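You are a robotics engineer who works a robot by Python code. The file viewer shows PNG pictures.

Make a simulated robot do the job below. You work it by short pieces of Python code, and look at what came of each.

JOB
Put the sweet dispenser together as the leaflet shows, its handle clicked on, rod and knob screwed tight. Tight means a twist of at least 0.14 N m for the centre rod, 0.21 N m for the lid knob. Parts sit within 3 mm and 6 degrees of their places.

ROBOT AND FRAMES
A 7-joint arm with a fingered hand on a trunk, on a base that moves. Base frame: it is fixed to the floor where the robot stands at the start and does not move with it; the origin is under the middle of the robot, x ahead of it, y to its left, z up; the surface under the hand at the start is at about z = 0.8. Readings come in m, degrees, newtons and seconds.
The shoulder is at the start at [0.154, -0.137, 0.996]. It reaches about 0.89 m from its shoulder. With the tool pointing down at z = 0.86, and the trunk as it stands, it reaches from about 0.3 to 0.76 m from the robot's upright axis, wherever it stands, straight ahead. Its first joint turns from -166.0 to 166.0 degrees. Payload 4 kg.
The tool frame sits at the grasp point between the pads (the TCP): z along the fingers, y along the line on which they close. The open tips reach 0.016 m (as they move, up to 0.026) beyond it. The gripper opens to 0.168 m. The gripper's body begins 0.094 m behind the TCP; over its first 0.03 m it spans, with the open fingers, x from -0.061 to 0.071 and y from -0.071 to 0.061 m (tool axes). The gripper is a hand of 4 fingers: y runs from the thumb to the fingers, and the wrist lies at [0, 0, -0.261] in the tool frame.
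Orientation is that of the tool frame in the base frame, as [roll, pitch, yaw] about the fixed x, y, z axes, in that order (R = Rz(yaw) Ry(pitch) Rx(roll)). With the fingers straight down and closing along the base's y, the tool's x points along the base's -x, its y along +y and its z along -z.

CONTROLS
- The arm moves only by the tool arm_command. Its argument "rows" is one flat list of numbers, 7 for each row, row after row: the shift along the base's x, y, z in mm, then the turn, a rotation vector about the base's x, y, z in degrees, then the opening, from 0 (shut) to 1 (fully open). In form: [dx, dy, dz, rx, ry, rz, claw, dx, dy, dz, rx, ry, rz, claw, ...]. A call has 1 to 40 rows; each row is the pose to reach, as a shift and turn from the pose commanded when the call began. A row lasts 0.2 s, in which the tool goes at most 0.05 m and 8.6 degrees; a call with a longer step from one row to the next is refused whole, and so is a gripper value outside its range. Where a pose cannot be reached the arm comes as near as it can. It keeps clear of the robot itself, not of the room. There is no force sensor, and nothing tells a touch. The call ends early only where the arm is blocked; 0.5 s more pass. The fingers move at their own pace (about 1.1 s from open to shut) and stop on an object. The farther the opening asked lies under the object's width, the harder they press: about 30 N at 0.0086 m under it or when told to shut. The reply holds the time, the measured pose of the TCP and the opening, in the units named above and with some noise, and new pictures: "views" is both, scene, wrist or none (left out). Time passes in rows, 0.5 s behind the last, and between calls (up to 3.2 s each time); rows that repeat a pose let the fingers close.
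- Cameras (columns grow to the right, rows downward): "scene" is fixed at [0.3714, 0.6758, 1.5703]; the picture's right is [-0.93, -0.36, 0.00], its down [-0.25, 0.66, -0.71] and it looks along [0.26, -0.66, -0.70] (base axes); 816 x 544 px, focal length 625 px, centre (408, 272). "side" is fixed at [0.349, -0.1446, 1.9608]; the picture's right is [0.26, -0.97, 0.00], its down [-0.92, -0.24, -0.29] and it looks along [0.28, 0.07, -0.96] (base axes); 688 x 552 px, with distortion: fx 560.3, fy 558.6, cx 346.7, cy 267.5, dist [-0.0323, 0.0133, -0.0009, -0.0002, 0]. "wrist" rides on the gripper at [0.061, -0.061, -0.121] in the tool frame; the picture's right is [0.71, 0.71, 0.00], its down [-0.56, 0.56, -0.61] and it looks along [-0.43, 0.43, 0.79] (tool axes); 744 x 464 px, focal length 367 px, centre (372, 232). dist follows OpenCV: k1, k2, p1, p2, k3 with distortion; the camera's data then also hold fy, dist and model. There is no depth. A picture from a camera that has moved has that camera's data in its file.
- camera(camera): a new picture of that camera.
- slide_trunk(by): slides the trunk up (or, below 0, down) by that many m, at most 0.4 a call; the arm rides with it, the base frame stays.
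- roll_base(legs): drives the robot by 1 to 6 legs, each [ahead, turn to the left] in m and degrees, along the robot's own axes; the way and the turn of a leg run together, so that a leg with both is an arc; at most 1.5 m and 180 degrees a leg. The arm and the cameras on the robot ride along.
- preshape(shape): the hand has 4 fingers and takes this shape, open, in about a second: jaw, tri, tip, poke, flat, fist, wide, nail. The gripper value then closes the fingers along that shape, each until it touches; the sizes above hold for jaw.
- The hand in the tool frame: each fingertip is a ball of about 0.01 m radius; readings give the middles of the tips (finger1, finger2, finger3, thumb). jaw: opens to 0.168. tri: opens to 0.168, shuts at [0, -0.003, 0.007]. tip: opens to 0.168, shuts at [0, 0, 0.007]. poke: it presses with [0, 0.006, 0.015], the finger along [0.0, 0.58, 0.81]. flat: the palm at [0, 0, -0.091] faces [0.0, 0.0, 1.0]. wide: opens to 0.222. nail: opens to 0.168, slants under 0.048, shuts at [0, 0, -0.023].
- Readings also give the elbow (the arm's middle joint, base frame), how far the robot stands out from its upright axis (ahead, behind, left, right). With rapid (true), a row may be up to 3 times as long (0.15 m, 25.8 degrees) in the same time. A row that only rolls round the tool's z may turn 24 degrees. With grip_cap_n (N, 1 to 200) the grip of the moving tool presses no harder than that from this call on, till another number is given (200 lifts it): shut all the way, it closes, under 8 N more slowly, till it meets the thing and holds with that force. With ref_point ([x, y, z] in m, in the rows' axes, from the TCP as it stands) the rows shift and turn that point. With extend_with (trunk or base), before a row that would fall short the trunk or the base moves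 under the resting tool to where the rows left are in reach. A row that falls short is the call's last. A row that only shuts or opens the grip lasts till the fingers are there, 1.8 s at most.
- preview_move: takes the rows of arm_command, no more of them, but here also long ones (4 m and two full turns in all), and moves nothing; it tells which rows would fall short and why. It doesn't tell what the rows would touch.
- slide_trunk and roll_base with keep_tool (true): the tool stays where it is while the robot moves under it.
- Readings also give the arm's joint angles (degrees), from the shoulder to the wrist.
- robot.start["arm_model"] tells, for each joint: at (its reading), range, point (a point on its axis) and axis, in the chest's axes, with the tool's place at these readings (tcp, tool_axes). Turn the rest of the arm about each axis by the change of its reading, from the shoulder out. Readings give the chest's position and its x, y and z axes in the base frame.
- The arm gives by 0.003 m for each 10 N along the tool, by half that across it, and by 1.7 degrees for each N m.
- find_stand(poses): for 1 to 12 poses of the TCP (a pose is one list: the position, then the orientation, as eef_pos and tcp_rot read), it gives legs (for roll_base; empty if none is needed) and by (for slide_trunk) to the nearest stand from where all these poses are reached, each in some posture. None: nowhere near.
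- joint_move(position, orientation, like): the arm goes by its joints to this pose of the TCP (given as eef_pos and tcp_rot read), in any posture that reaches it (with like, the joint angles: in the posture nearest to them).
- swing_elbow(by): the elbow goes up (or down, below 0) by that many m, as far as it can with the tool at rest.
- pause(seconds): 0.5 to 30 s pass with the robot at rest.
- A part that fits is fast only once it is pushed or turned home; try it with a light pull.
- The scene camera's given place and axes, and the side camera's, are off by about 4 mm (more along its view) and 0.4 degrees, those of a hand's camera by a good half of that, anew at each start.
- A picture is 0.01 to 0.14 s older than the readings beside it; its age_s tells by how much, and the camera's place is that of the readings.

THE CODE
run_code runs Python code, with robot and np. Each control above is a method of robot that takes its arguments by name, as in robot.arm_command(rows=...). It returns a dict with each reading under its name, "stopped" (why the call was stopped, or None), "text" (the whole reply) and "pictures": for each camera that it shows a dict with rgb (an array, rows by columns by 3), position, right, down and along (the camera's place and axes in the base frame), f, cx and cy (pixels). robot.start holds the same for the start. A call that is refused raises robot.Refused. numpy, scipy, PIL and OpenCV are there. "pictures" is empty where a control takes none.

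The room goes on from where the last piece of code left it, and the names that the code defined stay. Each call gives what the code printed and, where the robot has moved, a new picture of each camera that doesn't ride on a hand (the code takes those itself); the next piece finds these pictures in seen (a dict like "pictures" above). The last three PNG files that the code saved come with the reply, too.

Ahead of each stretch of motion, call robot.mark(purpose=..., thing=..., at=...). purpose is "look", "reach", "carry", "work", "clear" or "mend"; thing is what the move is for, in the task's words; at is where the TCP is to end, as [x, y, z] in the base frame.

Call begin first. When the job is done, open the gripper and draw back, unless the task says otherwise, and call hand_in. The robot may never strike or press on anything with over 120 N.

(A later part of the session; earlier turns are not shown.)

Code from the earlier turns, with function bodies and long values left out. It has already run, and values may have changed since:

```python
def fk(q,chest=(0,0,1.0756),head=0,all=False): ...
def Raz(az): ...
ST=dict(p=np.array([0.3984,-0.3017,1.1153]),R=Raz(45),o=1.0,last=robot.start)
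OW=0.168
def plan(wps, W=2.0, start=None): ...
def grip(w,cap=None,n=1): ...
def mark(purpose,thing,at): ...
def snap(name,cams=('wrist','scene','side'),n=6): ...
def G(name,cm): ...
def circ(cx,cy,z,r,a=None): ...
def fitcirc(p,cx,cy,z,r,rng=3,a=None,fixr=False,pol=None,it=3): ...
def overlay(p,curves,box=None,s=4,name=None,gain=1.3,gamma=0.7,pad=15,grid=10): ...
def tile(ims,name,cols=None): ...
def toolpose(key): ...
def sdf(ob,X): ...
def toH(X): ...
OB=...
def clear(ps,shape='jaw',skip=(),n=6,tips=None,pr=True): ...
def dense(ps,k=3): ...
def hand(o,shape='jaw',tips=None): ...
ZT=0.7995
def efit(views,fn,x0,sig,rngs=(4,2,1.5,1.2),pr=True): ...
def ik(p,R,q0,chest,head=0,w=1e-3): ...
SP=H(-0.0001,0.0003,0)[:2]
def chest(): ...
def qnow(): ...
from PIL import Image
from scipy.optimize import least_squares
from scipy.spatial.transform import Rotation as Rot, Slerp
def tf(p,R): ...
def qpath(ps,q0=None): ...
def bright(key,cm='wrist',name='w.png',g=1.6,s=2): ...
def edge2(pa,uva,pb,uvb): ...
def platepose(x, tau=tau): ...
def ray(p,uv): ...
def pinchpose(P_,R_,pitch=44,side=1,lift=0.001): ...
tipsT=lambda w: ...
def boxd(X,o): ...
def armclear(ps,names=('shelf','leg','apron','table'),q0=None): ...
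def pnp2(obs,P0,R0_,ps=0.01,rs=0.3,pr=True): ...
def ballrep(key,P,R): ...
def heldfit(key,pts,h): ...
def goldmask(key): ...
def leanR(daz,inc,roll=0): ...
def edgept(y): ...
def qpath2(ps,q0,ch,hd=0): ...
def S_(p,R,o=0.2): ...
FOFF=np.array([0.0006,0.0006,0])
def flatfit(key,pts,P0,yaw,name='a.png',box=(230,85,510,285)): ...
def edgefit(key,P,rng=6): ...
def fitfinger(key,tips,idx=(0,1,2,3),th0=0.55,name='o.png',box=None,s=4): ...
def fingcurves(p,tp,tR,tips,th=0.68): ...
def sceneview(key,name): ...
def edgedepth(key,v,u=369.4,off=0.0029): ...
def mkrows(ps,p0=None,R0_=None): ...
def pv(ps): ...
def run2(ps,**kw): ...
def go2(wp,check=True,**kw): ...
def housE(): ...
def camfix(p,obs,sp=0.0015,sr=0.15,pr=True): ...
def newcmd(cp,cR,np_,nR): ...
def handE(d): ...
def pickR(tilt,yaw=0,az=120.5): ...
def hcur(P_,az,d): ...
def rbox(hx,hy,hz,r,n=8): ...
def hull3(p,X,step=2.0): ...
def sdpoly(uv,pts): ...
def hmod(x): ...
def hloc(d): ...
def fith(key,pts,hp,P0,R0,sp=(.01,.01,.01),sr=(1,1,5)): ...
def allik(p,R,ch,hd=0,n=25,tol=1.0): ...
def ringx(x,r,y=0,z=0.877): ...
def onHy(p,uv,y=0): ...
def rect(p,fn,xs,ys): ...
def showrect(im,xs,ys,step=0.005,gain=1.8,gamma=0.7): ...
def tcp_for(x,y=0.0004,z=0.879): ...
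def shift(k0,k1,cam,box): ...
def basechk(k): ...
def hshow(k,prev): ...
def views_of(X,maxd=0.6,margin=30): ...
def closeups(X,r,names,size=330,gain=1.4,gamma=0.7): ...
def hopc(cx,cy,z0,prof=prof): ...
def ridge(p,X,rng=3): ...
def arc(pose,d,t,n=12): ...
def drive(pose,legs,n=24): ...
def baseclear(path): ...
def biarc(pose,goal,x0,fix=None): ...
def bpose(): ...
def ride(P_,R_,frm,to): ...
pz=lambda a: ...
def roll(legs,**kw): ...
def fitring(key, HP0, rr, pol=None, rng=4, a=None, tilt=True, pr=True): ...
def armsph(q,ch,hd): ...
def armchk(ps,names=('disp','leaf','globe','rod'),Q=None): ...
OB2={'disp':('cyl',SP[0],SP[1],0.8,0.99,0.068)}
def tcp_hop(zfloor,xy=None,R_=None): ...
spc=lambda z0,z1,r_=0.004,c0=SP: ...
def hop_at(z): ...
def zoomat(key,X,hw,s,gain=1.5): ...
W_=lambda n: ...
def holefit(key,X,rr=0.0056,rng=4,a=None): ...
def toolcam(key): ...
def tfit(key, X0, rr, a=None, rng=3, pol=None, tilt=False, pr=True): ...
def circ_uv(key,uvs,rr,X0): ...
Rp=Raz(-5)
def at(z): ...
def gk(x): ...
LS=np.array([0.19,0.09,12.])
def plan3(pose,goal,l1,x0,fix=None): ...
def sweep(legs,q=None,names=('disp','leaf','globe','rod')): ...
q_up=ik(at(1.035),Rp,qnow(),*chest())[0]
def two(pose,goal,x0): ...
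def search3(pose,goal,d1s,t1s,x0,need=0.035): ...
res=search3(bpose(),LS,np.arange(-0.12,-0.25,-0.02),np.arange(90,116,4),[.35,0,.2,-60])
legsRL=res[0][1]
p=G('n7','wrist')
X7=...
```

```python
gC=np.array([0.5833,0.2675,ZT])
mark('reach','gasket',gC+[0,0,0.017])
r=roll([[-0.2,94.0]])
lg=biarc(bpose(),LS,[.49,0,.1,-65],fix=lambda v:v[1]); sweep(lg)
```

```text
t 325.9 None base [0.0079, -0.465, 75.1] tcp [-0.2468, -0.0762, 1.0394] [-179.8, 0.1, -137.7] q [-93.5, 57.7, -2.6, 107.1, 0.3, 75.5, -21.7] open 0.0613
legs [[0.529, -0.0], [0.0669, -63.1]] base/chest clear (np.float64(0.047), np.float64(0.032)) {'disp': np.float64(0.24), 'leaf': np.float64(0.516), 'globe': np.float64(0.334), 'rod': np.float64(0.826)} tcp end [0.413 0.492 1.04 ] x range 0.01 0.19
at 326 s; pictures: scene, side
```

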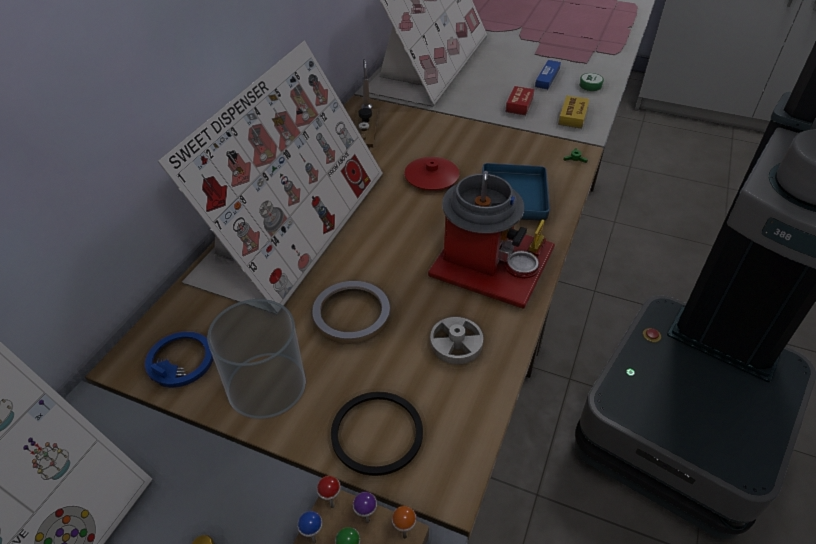

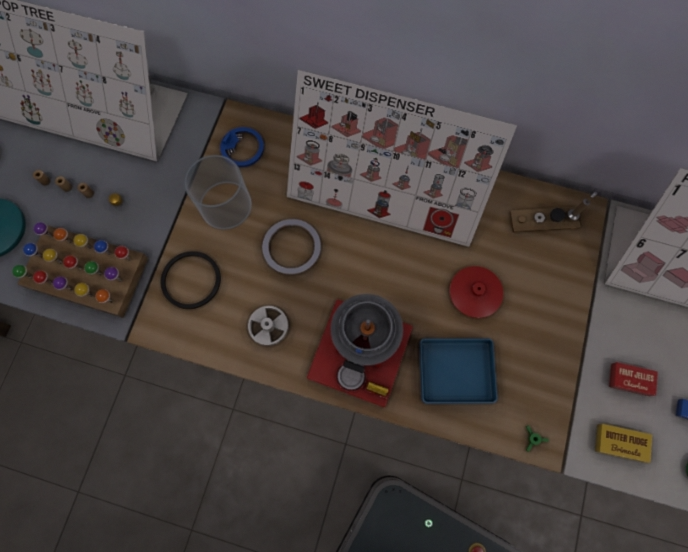

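```python
snap('ref7',('scene','side'),12); sc=G('ref7','scene'); sd=G('ref7','side')
overlay(sc,[circ(*SP,0.9285,0.013),circ(*SP,0.9225,0.013),circ(*SP,0.9515,0.046)],box=(450,165,520,220),s=12,gain=2.2,name='a.png')
LS=np.array([0.185,0.09,12.]); lg=biarc(bpose(),LS,[.49,0,.1,-65],fix=lambda v:v[1]); print(lg)
r=roll(lg)
```

```text
[[0.5356, 0.0], [0.0572, -63.1]]
t 331.6 None base [0.1853, 0.0867, 13.4] tcp [0.3993, 0.4987, 1.0408] [-179.9, 0.0, 160.4] q [-93.5, 57.7, -2.5, 107.2, 0.1, 75.4, -21.6] open 0.0613
at 332 s; pictures: scene, side, a.png
```

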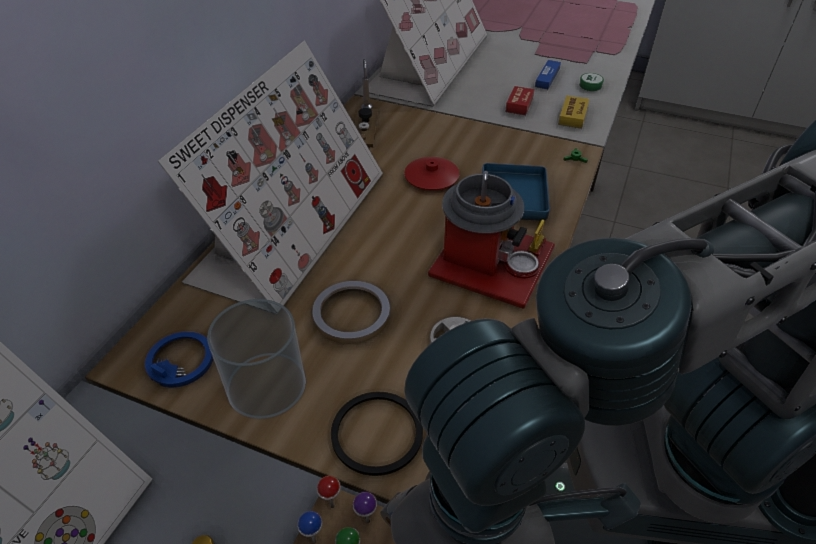

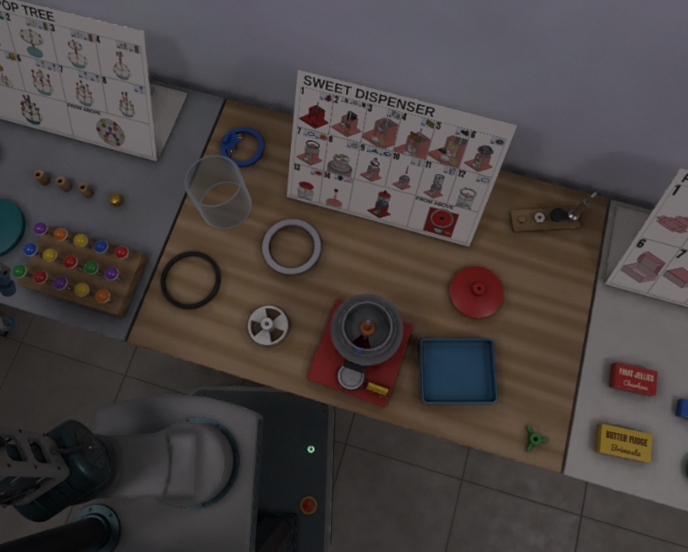

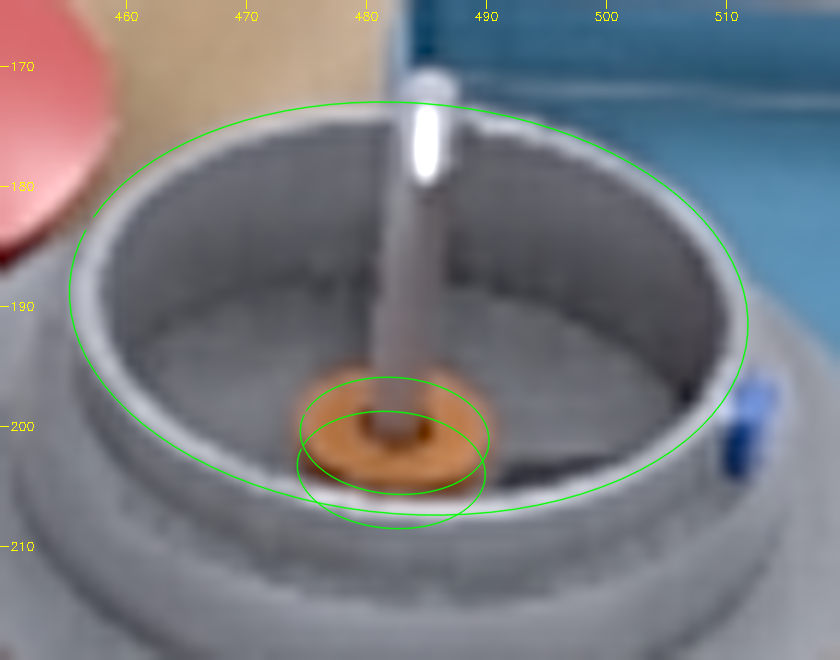

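```python
OB['lolli']=('box',np.array([0.53,0.51,0.83]),np.eye(3),np.array([0.07,0.135,0.04]))
for k in('goldp',): OB.pop(k,None)
Rg=Raz(0); hv=gC+[0,0,0.055]-Rg@FOFF
wp=[(np.array([0.55,0.30,0.94]),Raz(5),0.14,1),(hv,Rg,0.15,0.6)]
ps=plan(wp); armchk(ps); clear(dense(ps),n=4); clear([(gC+[0,0,0.017],Rg,0.146/OW)],n=5)
r=go2(wp)
snap('o1',n=6); p=G('o1','wrist')
overlay(p,gk([gC[0],gC[1],ZT,0.005,0.0645,0.0545]),box=(150,0,600,300),s=3,name='a.png',grid=20);
```

```text
arm: {'disp': (245, 11, 0), 'leaf': (315, 11, 15), 'globe': (153, 11, 15), 'rod': (785, 11, 15)} ik err 0.0 margin [ 71.  54.  78.  21.  84.  40. 126.] end [-67.  81.  16. 126.  -0.  38. -46.]
clear: lolli 30.1(r28,f0), table 37.8(r35,f0), leg 49.8(r35,f0), apron 62.3(r35,f0)
clear: table -0.2(r0,f0), leg 16.8(r0,f0), apron 24.3(r0,f0), lolli 37.6(r0,f0), globe 63.2(r0,f2)
t 334.5 pos [0.5833, 0.2669, 0.8537] open 0.1477 q [-64.5, 77.8, 14.6, 127.3, 0.1, 38.3, -45.3] err [ 0.   0.2 -0.8] 0.33
at 335 s; pictures: scene, side, a.png
```

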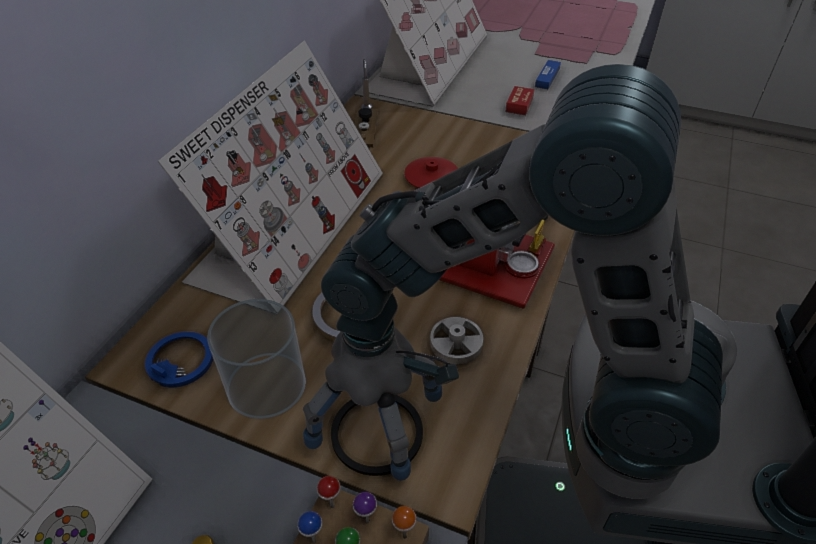

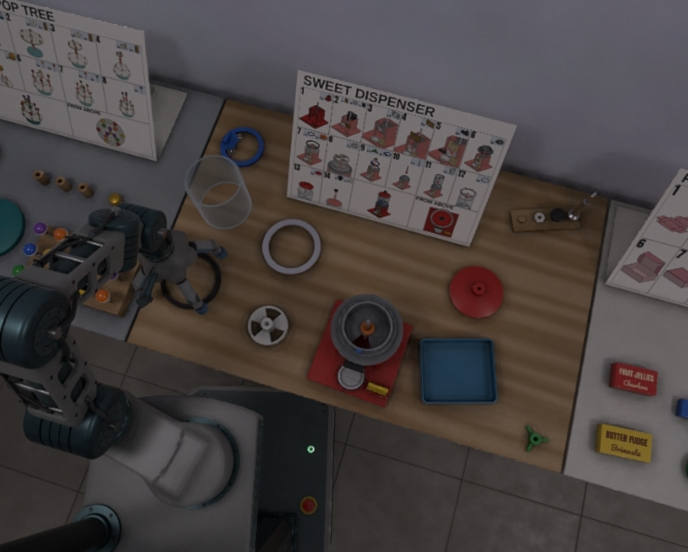

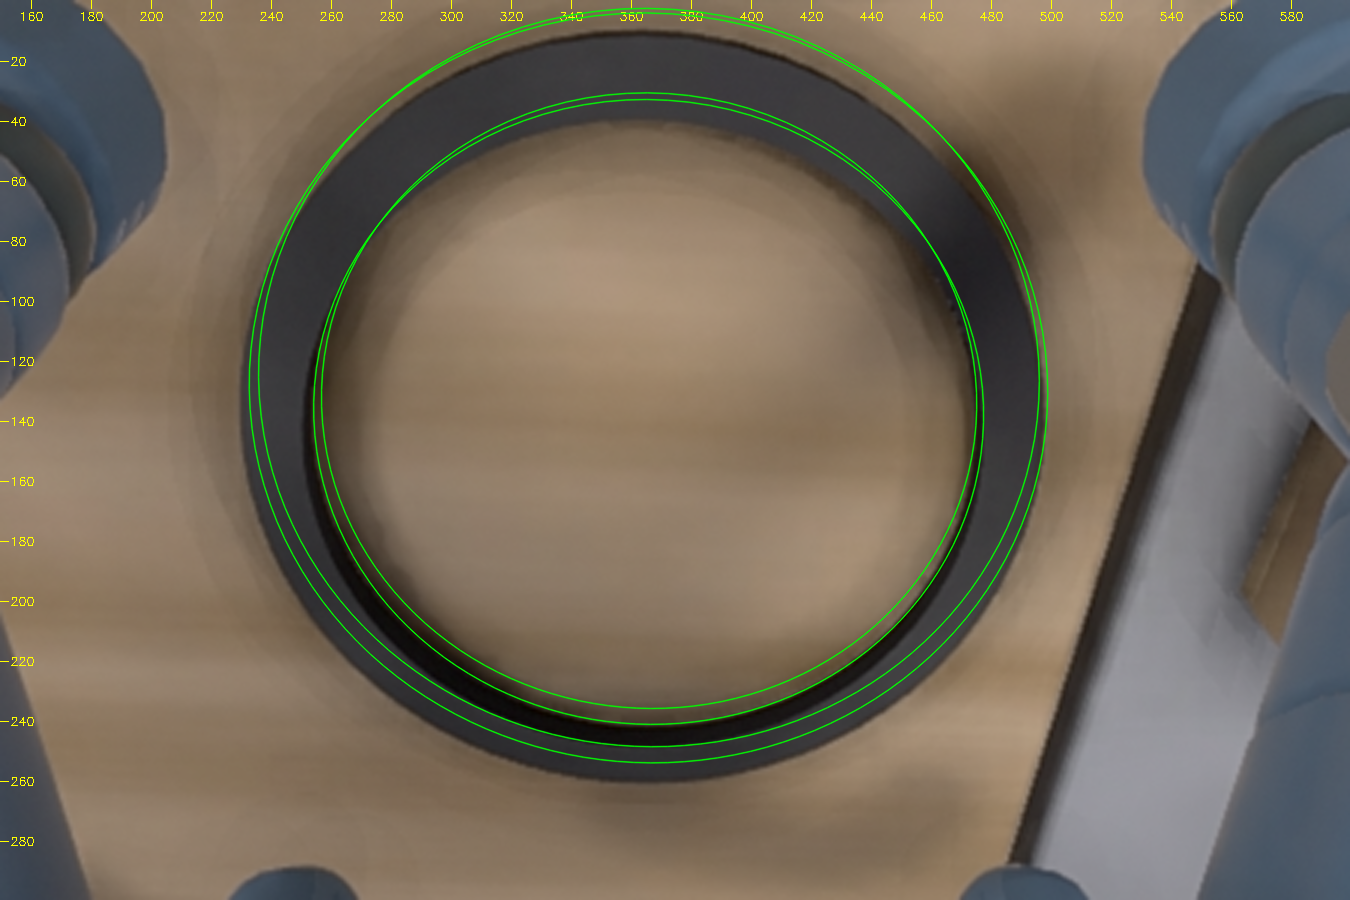

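```python
Pt,Rt=toolpose(('o1','wrist')); off=ST['p']-Pt; print(off, np.degrees(Rot.from_matrix(ST['R']@Rt.T).as_rotvec()))
xo,md,ok=fitcirc(p,0.5865,0.266,ZT+0.005,0.0645,rng=6,a=np.arange(-110,111,3)); print('outer top',xo,md,ok)
xi,md,ok=fitcirc(p,xo[0],xo[1],ZT+0.005,0.0545,rng=3,a=np.arange(110,251,3)); print('inner top near',xi,md,ok)
def gk2(x):
    cx,cy,z0,h,ro,ri,ax,ay=x; R_=Rot.from_rotvec(np.radians([ax,ay,0])).as_matrix(); o=np.array([cx,cy,z0])
    return [o+cv@R_.T for cv in (circ(0,0,h,ro,np.arange(-120,121,3)),circ(0,0,h,ri,np.arange(115,246,3)),circ(0,0,0,ri,np.arange(-85,86,3)),circ(0,0,h,ri,np.arange(-85,86,3)),circ(0,0,0,ro,np.arange(140,221,3)))]
xg=efit([(p,[0,1,2,(3,None),4])],gk2,[xo[0],xo[1],ZT,0.005,0.0645,0.0545,0,0],[.003,.003,.0005,.001,.001,.001,.5,.5],rngs=(2,1.5,1.2)); print(xg.round(4))
overlay(p,gk2(xg),box=(220,0,510,270),s=4,name='a.png',grid=20,gain=1.8);
```

```text
[-0.00115301 -0.00219431 -0.00058018] [ 0.05598721 -0.07545122 -0.11872128]
outer top [0.58751171 0.26650885 0.06596722] 0.0601462849242822 1.0
inner top near [0.58665892 0.26550727 0.0542394 ] 0.2480609080247766 0.5106382978723404
efit med px 0.13 [(0, 81, -0.1), (1, 19, -0.6), (2, 54, 0.0), (3, 57, 0.1), (4, 12, 0.1)]
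[0.5874 0.2665 0.7997 0.0064 0.0654 0.0555 0.1161 0.859 ]
at 335 s; pictures: a.png
```

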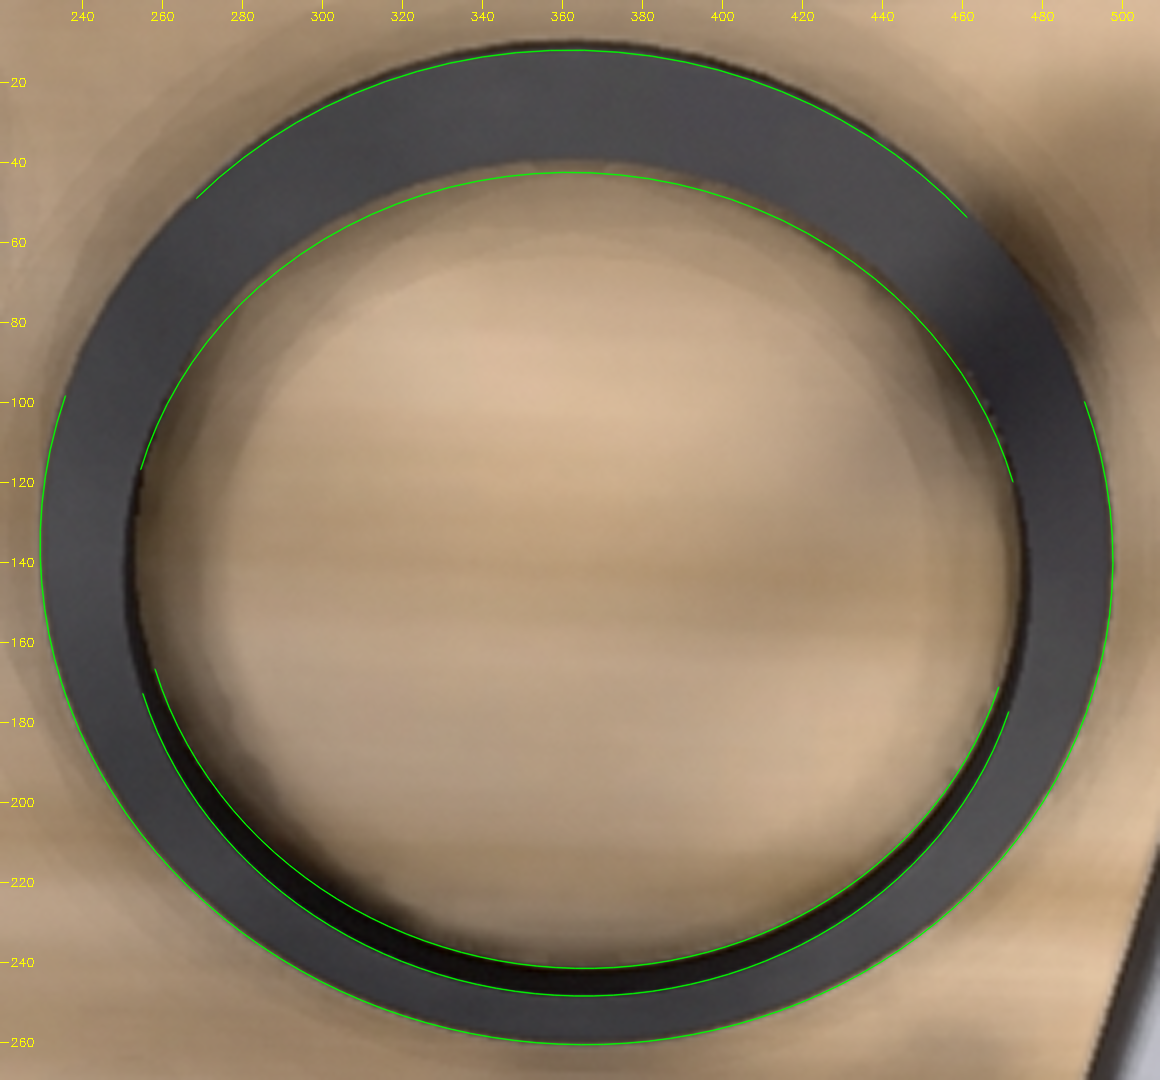

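```python
xg=efit([(p,[0,(1,None),2,(3,None),4])],gk2,[0.5867,0.2665,ZT,0.006,0.0655,0.0556,0,0],[.003,.003,.0005,.001,.001,.001,.3,.3],rngs=(4,3,2,1.2)); print(xg.round(4))
overlay(p,gk2(xg),box=(220,0,510,270),s=4,name='a.png',grid=20,gain=1.8);
```

```text
efit med px 0.1 [(0, 81, -0.1), (1, 39, -0.0), (2, 54, 0.0), (3, 57, 0.1), (4, 27, 0.1)]
[0.5867 0.2665 0.7995 0.0065 0.0654 0.0557 0.0827 0.0501]
at 335 s; pictures: a.png
```

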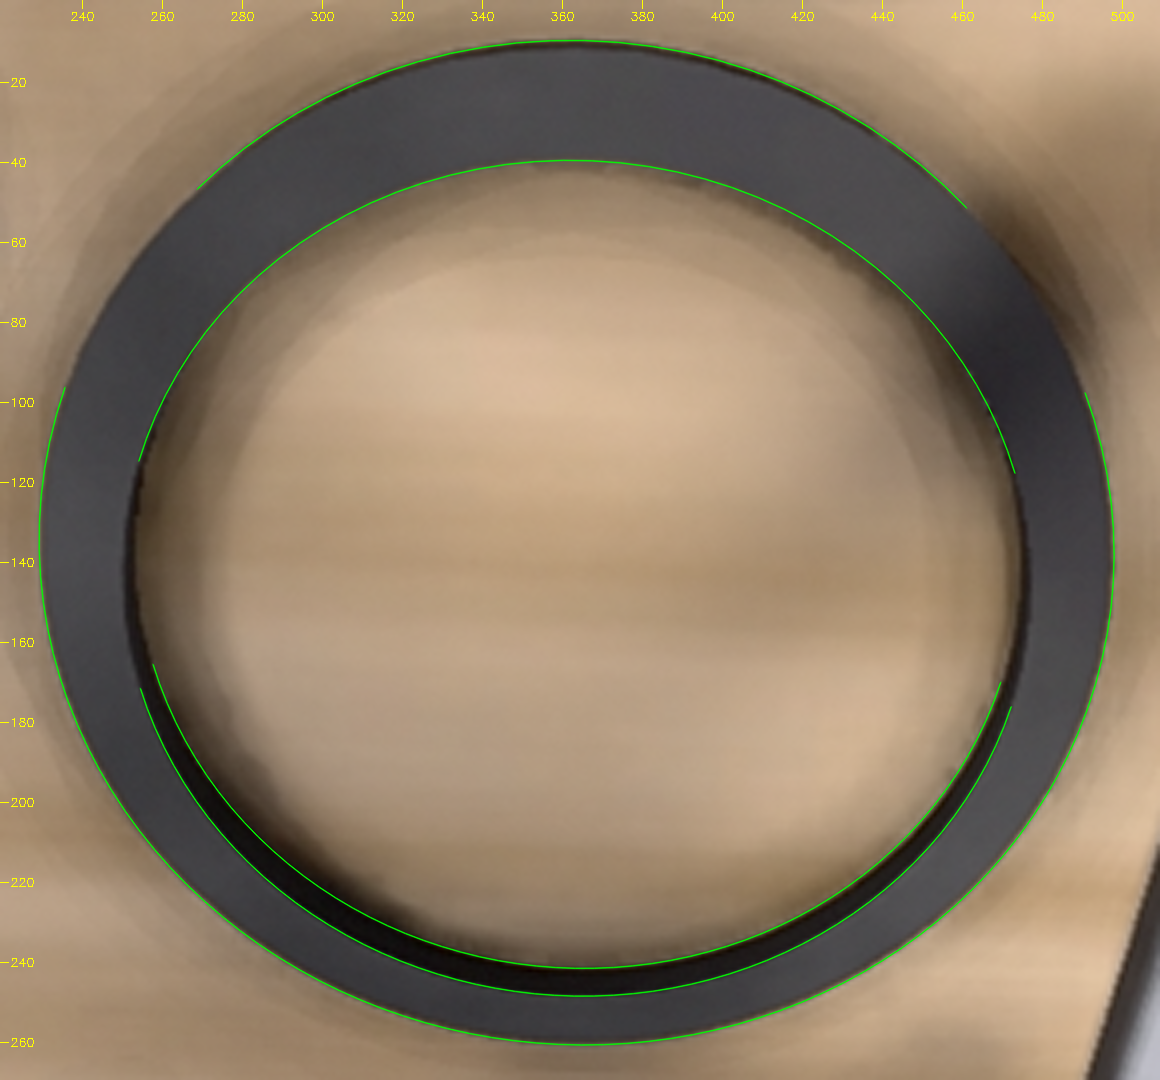

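```python
gc=np.array([0.5862,0.2665,0.0]); dRk=ST['R']@Rt.T
pg=gc+[0,0,0.8162]-Rg@FOFF+off
r=go2([(pg+[0,0,0.010],Rg,0.141,0.4),(pg,Rg,0.140,0.12)])
snap('o2',('wrist',),5); print(r['fingertips'])
def gkT(x):
    cx,cy,zt,ax,ay=x; R_=Rot.from_rotvec(np.radians([ax,ay,0])).as_matrix(); o=np.array([cx,cy,zt])
    return [o+cv@R_.T for cv in (circ(0,0,0,0.065,135+np.r_[np.arange(-33,34,2)]),circ(0,0,0,0.0553,-45+np.arange(-65,66,3)),circ(0,0,0,0.0553,135+np.arange(-85,86,3)),circ(0,0,0.006,0.065,-45+np.arange(-30,31,3)),circ(0,0,0,0.065,45+np.arange(-30,31,2)),circ(0,0,0,0.065,225+np.arange(-30,31,2)))]
def gfit(key,x0,rngs=(5,3,1.5,1.2),show=True):
    q_=toolcam(key); x=efit([(q_,[0,1,2,3,4,5])],gkT,x0,[.003,.003,.003,2,2],rngs=rngs,pr=False); print(key,'gasket top centre mm',(x[:3]*1e3).round(1),'tilt',x[3:].round(2))
    return x,overlay(q_,gkT(x),box=(130,10,610,330),s=2.6,grid=20,gain=1.7)
xg2,im=gfit('o2',[0,0,0.0105,0,0]); Image.fromarray(im).save('a.png')
```

```text
t 336.2 pos [0.5848, 0.2645, 0.8168] open 0.141 q [-63.5, 77.5, 20.7, 128.6, 0.0, 30.6, -45.8] err [-0.2  1.   1.2] 0.14
[[0.0763, -0.0008, 0.0075], [-0.0004, 0.0768, 0.0086], [-0.0766, 0.0007, 0.0088], [-0.0002, -0.0776, 0.008]]
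o2 gasket top centre mm [-0.5  0.3  9.9] tilt [0.09 0.07]
at 336 s; pictures: scene, side, a.png
```

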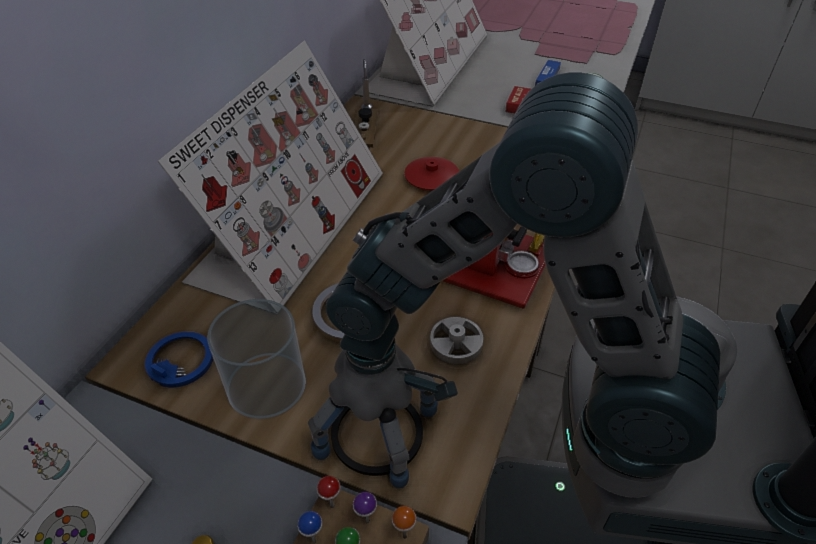

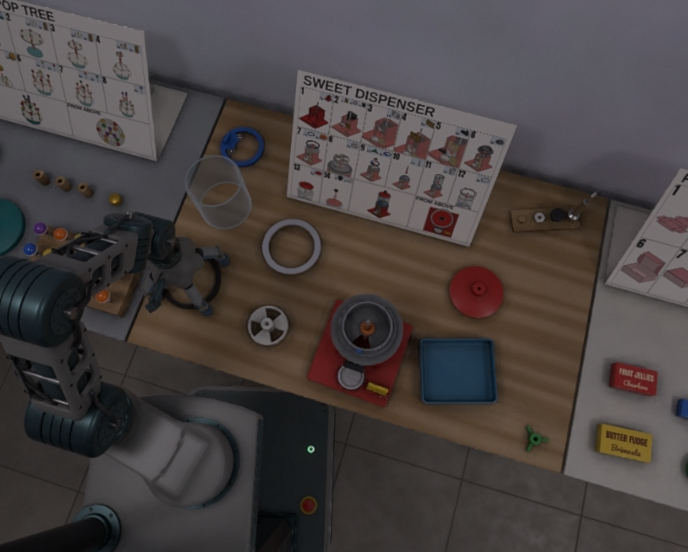

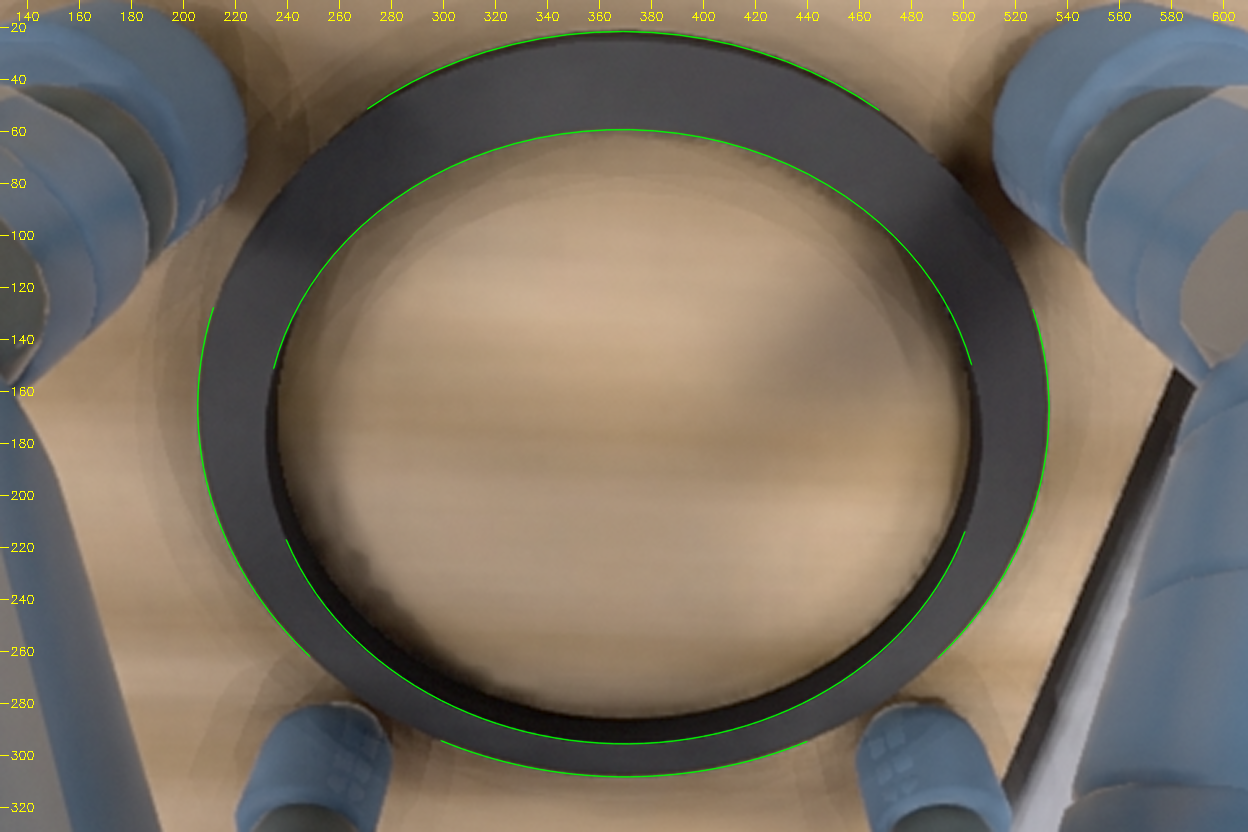

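```python
r=grip(0.0,cap=12)
snap('o3',('wrist',),4); xg3,im3=gfit('o3',xg2)
mark('carry','gasket',np.r_[SP,0.94])
p0=ST['p'].copy()
r=go2([(p0+[0,0,0.006],None,0,0.08),(p0+[0,0,0.016],None,0,0.15)])
snap('o4',('wrist',),4); print(r['fingertips']); xg4,im4=gfit('o4',xg3); Image.fromarray(im4).save('a.png')
```

```text
t 336.8 pos [0.5848, 0.2647, 0.8172] rot [179.7, 0.0, 135.2] open 0.1291 q [-63.5, 77.6, 20.5, 128.6, -0.2, 30.6, -45.9] stopped None err mm [-0.2  1.2  1.6] deg 0.36
tips [[0.0712, -0.0002, 0.0084], [0.0002, 0.0704, 0.0088], [-0.0699, 0.0001, 0.0085], [0.0004, -0.0713, 0.0063]]
o3 gasket top centre mm [-1.1  0.3 10.7] tilt [0.31 0.07]
t 338.3 pos [0.5851, 0.2635, 0.8293] open 0.1286 q [-63.4, 77.4, 18.2, 128.6, 0.0, 33.2, -45.9] err [ 0.1  0.  -2.3] 0.22
[[0.0712, -0.0002, 0.0084], [0.0002, 0.0704, 0.0088], [-0.0699, 0.0001, 0.0085], [0.0004, -0.0713, 0.0063]]
o4 gasket top centre mm [-1.1  0.3 10.8] tilt [0.34 0.04]
at 338 s; pictures: scene, side, a.png
```

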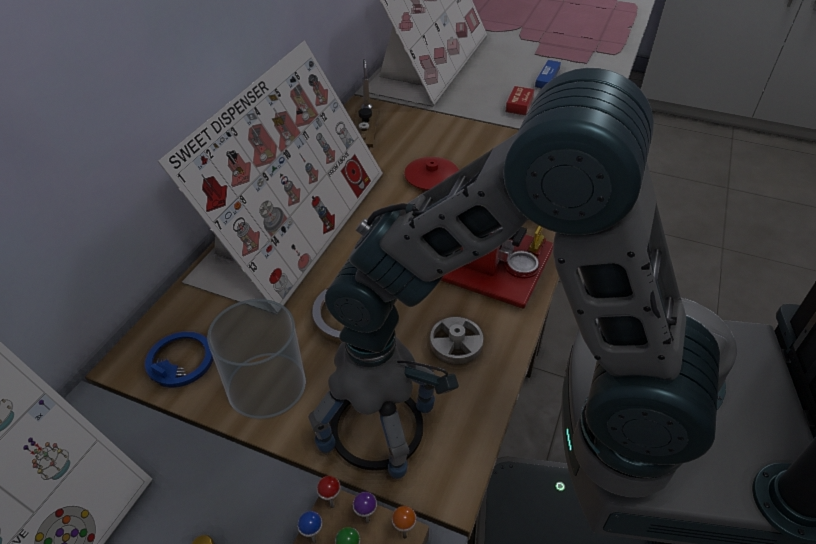

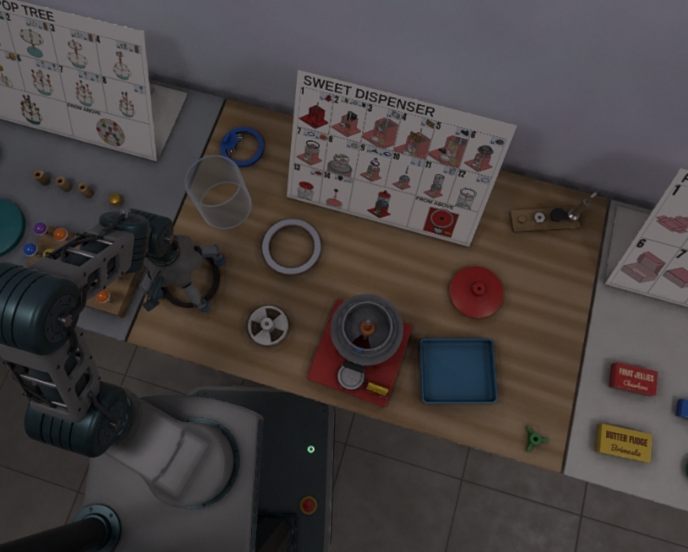

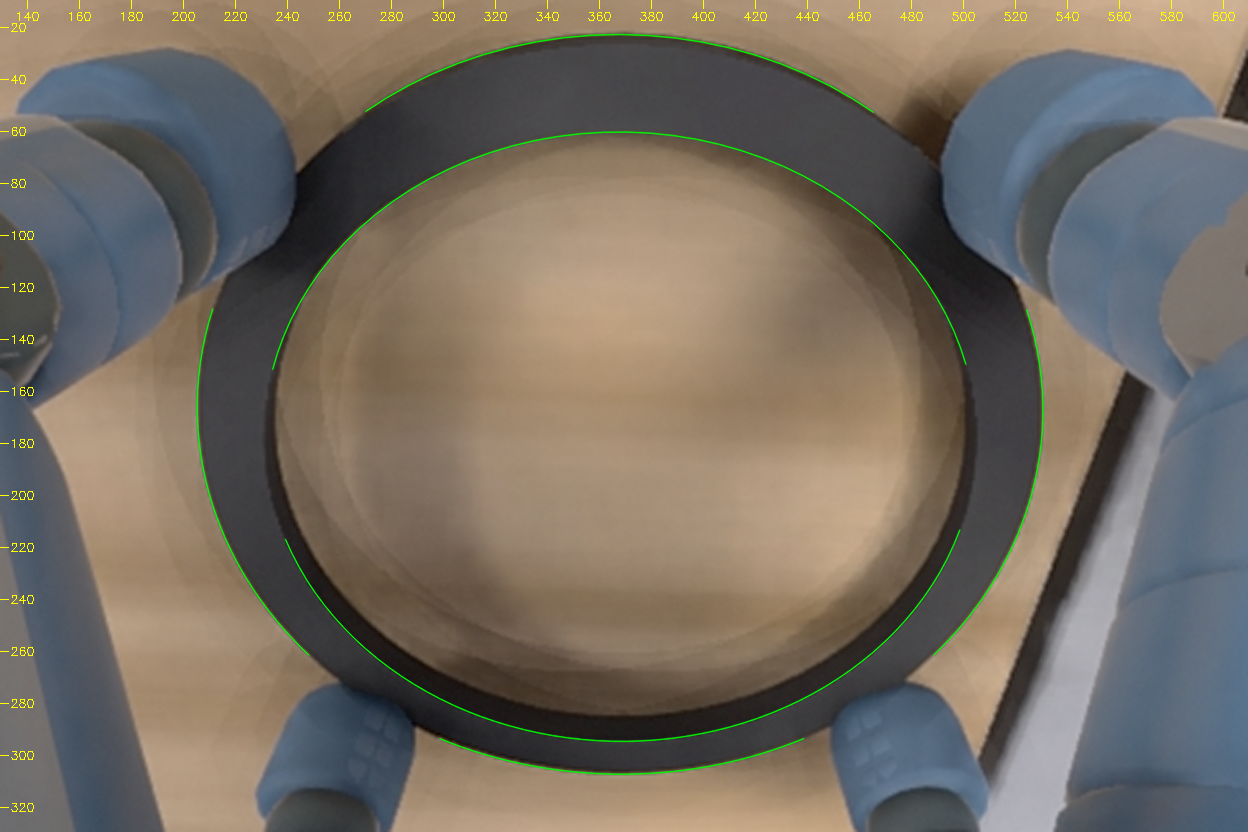

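```python
HPg=np.r_[xg4[:2],xg4[2]+0.006]+FOFF     # underside centre
Rp=Raz(-5); hv=np.r_[SP,1.005]-Rp@HPg+np.array([0,-0.001,0])
wp=[(np.array([0.60,0.22,0.90]),Rg,0,0.45),(np.array([0.60,0.06,1.015]),Raz(-2),0,0.55),(np.array([0.575,-0.05,1.024]),Raz(-4),0,0.55),(hv,Rp,0,0.45)]
ps=plan(wp); armchk(ps); clear(dense(ps),n=4,tips=np.array(r['fingertips'])); print(pv(ps)); print(qpath(ps)[::4].round(0))
ringpts=circ(0,0,0.017,0.06,np.arange(0,360,10)); print('ring clear',min((sdf(OB[n],p_+ringpts@R_.T)-0.006).min() for p_,R_,o_ in dense(ps) for n in('spindle','tub','hopper','globe')))
```

```text
arm: {'disp': (212, 23, 5), 'leaf': (388, 23, 15), 'globe': (266, 23, 5), 'rod': (555, 23, 15)} ik err 0.0 margin [101.  40.  84.  19.  84.  41.  70.] end [ -19.   94.   10.   96.   -0.   74. -102.]
clear: table 14.5(r0,f1), leg 34.9(r0,f0), spindle 36.5(r58,f3), apron 39.0(r0,f1)
every row is in reach
fingertips at the last pose, as now bent (base frame): [[0.508, -0.074, 1.013], [0.607, -0.083, 1.013], [0.599, -0.181, 1.013], [0.499, -0.174, 1.014]]
[[-63.  78.  17. 128.  -0.  34. -46.   0.]
 [-59.  80.   9. 125.  -0.  46. -53.   0.]
 [-52.  85.   2. 120.  -0.  58. -64.   0.]
 [-43.  89.  -0. 112.  -0.  68. -76.   0.]
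 [-33.  93.   2. 106.  -0.  72. -88.   0.]
 [-24.  94.   7.  99.  -0.  74. -98.   0.]]
ring clear 0.01243719321411277
at 338 s; pictures: scene, side
```

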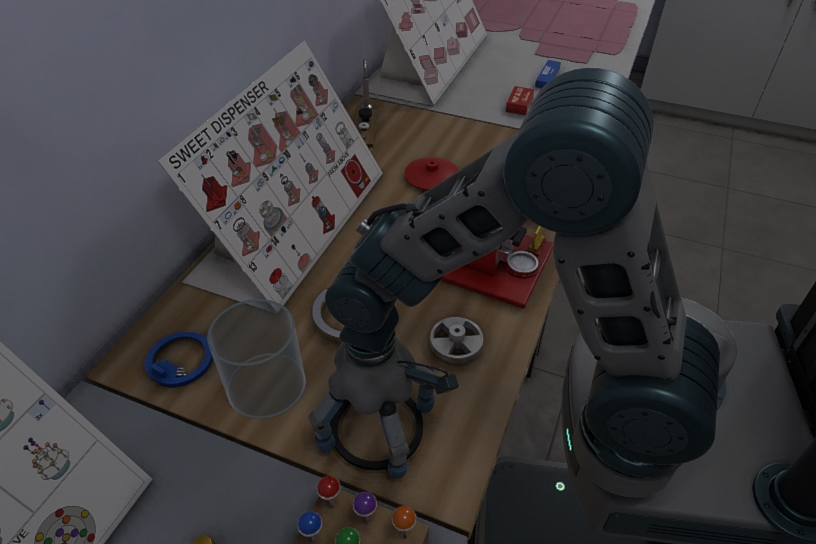

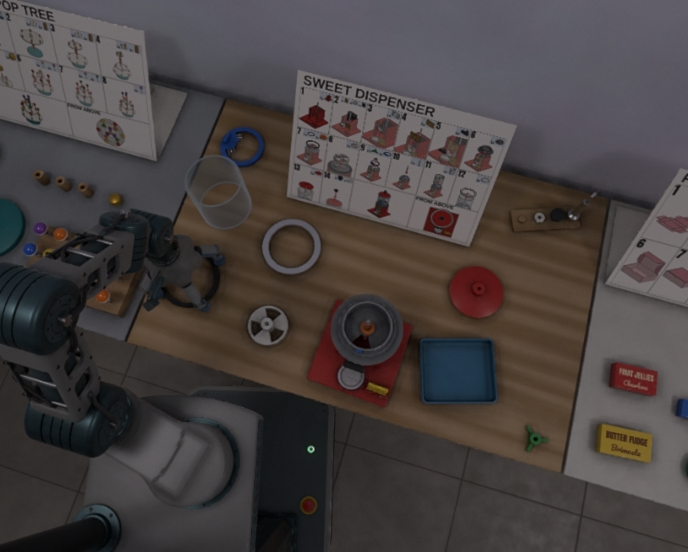

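```python
hv2=hv+[0,0,-0.042]
r=go2(wp+[(hv2,Rp,0,0.35)])
snap('o5',n=5); print(r['fingertips']); p=G('o5','wrist'); Pt,Rt=toolpose(('o5','wrist'))
X5,n5,HP5,cv_=fitring('o5',Rt.T@(np.r_[SP,0.9515]-Pt),0.043,rng=6,tilt=True); print(toH(X5))
xg5,im5=gfit('o5',xg4,rngs=(2,1.5,1.2)); tile([im5],'a.png'); overlay(p,[cv_],box=(130,10,610,330),s=2,name='b.png');
```

```text
t 343.9 pos [0.5518, -0.1279, 0.9777] open 0.1284 q [-24.9, 100.2, 15.4, 97.8, -0.1, 66.8, -102.1] err [-2.1  0.3 -2.1] 0.1
[[0.0703, 0.0005, 0.0077], [0.0002, 0.0704, 0.0088], [-0.0699, 0.0001, 0.0085], [0.0004, -0.0713, 0.0063]]
o5 centre in tool [-2.1  0.4 25.5] tilt world deg [ 1.2  -2.14] med 0.21 45
[-0.0008281  -0.00015589  0.95312141]
o5 gasket top centre mm [-1.2  0.4 11. ] tilt [ 0.41 -0.03]
at 344 s; pictures: scene, side, a.png, b.png
```

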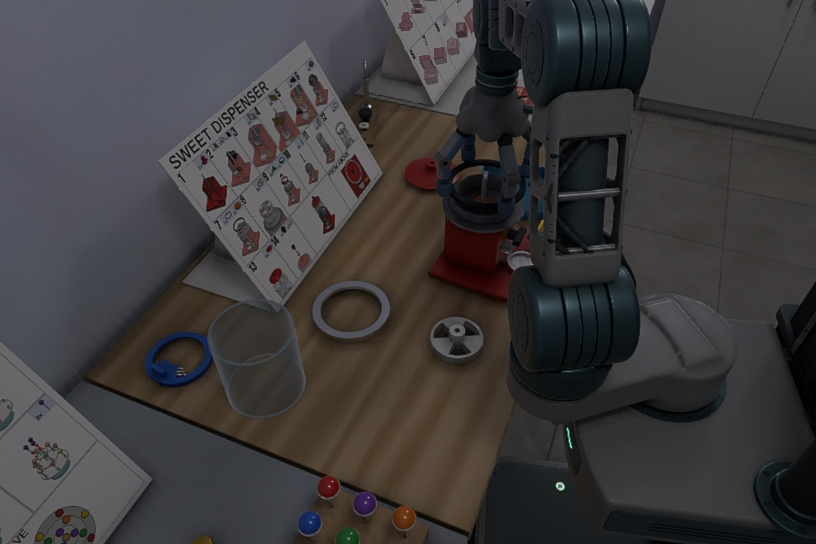

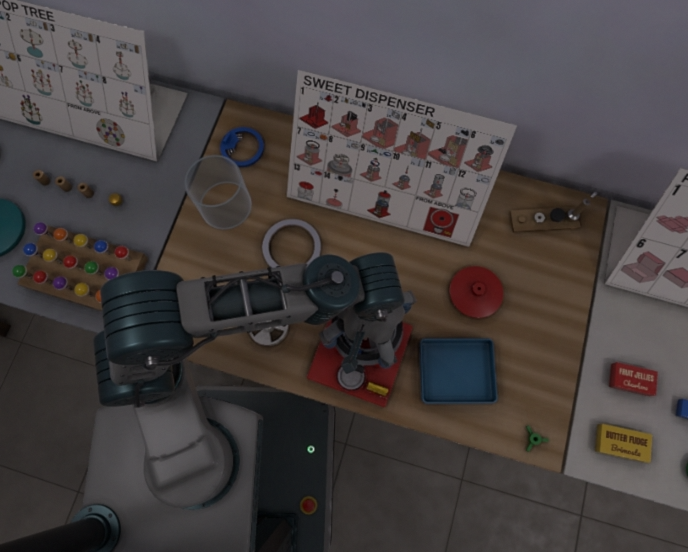

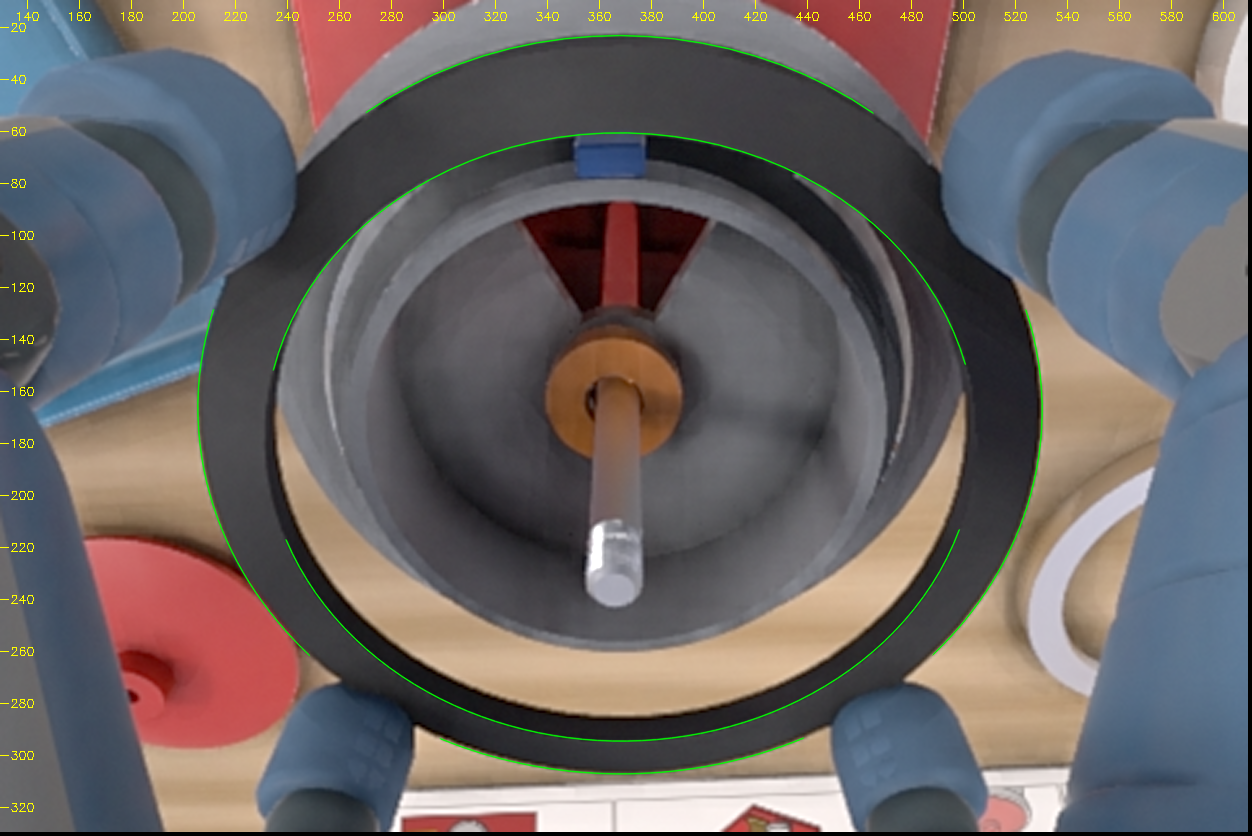

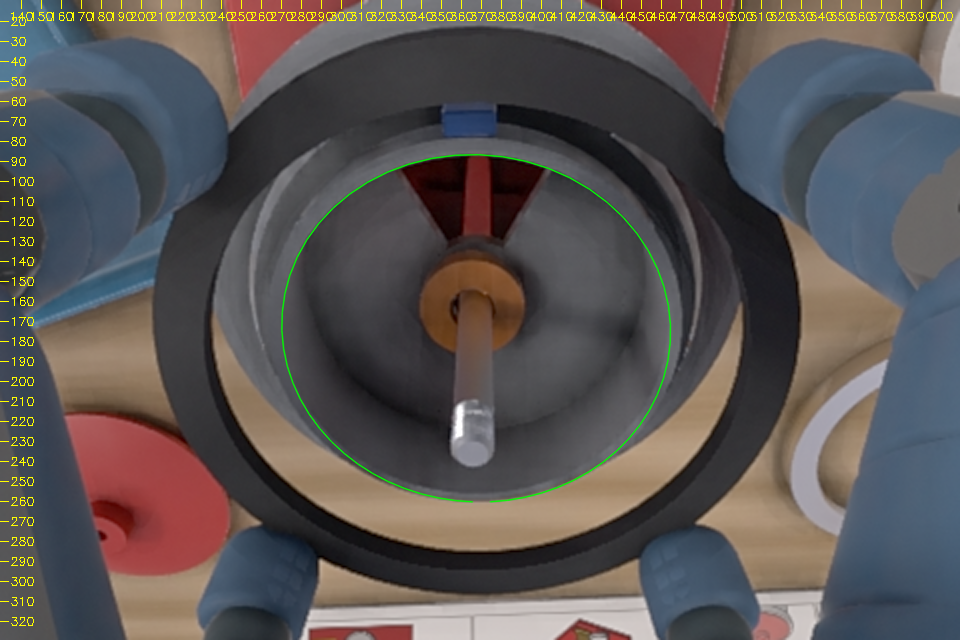

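```python
def tubT(x): return [circ(x[0],x[1],x[2],0.043,np.arange(0,360,4)),circ(x[0],x[1],x[2],0.046,135+np.arange(-55,56,3)),circ(x[0],x[1],x[2],0.046,-45+np.arange(-70,71,3))]
def tubfit(key,x0=None,rngs=(2.5,1.5,1.2),ids=(0,1,2)):
    q_=toolcam(key); Pt_,Rt_=toolpose((key,'wrist'))
    if x0 is None: x0=Rt_.T@(np.r_[SP,0.9515]-Pt_)-FOFF
    x=efit([(q_,list(ids))],tubT,x0,[.003,.003,.003],rngs=rngs); print(key,'tub rim centre in tool',(x*1e3).round(1),'H',toH(Pt_+Rt_@(x+FOFF)).round(4)); return x,overlay(q_,tubT(x),s=4,grid=20)
xt,im=tubfit('o5',np.array([-0.0015,-0.0003,0.0275])); Image.fromarray(im).save('a.png')
```

```text
efit med px 0.13 [(0, 86, 0.0), (1, 34, 0.1), (2, 38, -0.2)]
o5 tub rim centre in tool [-2.3  0.3 27.3] H [-0.0008 -0.0003  0.9513]
at 344 s; pictures: a.png
```

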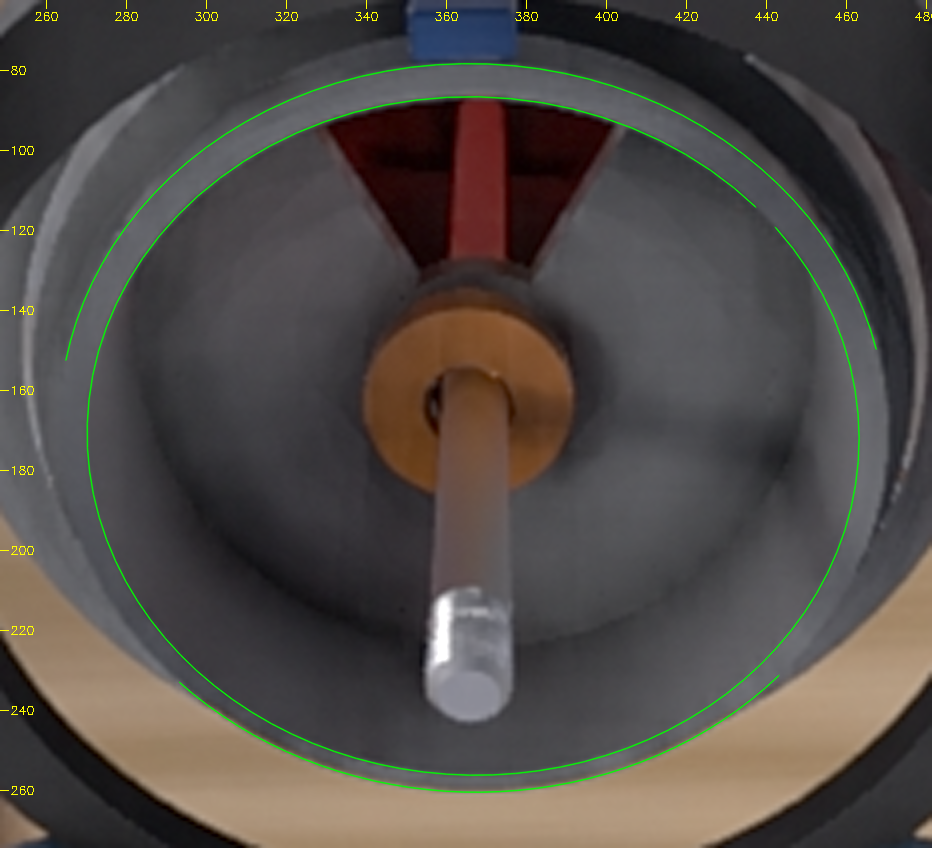

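```python
dl=Rt@np.r_[xt[:2]-xg5[:2],0]; dz=xt[2]+0.029-(xg5[2]+0.006); p5=ST['p'].copy(); print(dl,dz)
r=go2([(p5+dl+[0,0,-0.016],Rp,0,0.3),(p5+dl+[0,0,-dz+0.006],Rp,0,0.18),(p5+dl+[0,0,-dz-0.0003],Rp,0,0.08)])
snap('o6',n=5); print(r['fingertips'])
xg6,im6=gfit('o6',xg5,rngs=(2,1.5,1.2)); xt6,im=tubfit('o6',np.r_[xg6[:2],xg6[2]+0.006-0.029+0.0005]); print('gap under gasket mm',(xt6[2]+0.029-xg6[2]-0.006)*1e3)
Image.fromarray(im6).save('a.png')
```

```text
[ 0.00063212 -0.00089193  0.00000036] 0.03936559242835457
t 345.6 pos [0.5543, -0.129, 0.94] open 0.1283 q [-25.6, 100.7, 18.8, 101.1, -0.1, 60.1, -101.8] err [-0.2  0.1 -0.1] 0.22
[[0.0703, 0.0005, 0.0077], [0.0002, 0.0704, 0.0088], [-0.0699, 0.0001, 0.0085], [0.0004, -0.0713, 0.0063]]
o6 gasket top centre mm [-1.1  0.3 10.9] tilt [0.32 0.12]
efit med px 0.14 [(0, 85, 0.1), (1, 34, 0.0), (2, 44, -0.1)]
o6 tub rim centre in tool [ -1.   -0.6 -11.1] H [-0.0009  0.0002  0.9518]
gap under gasket mm 1.0640061718223404
at 346 s; pictures: scene, side, a.png
```

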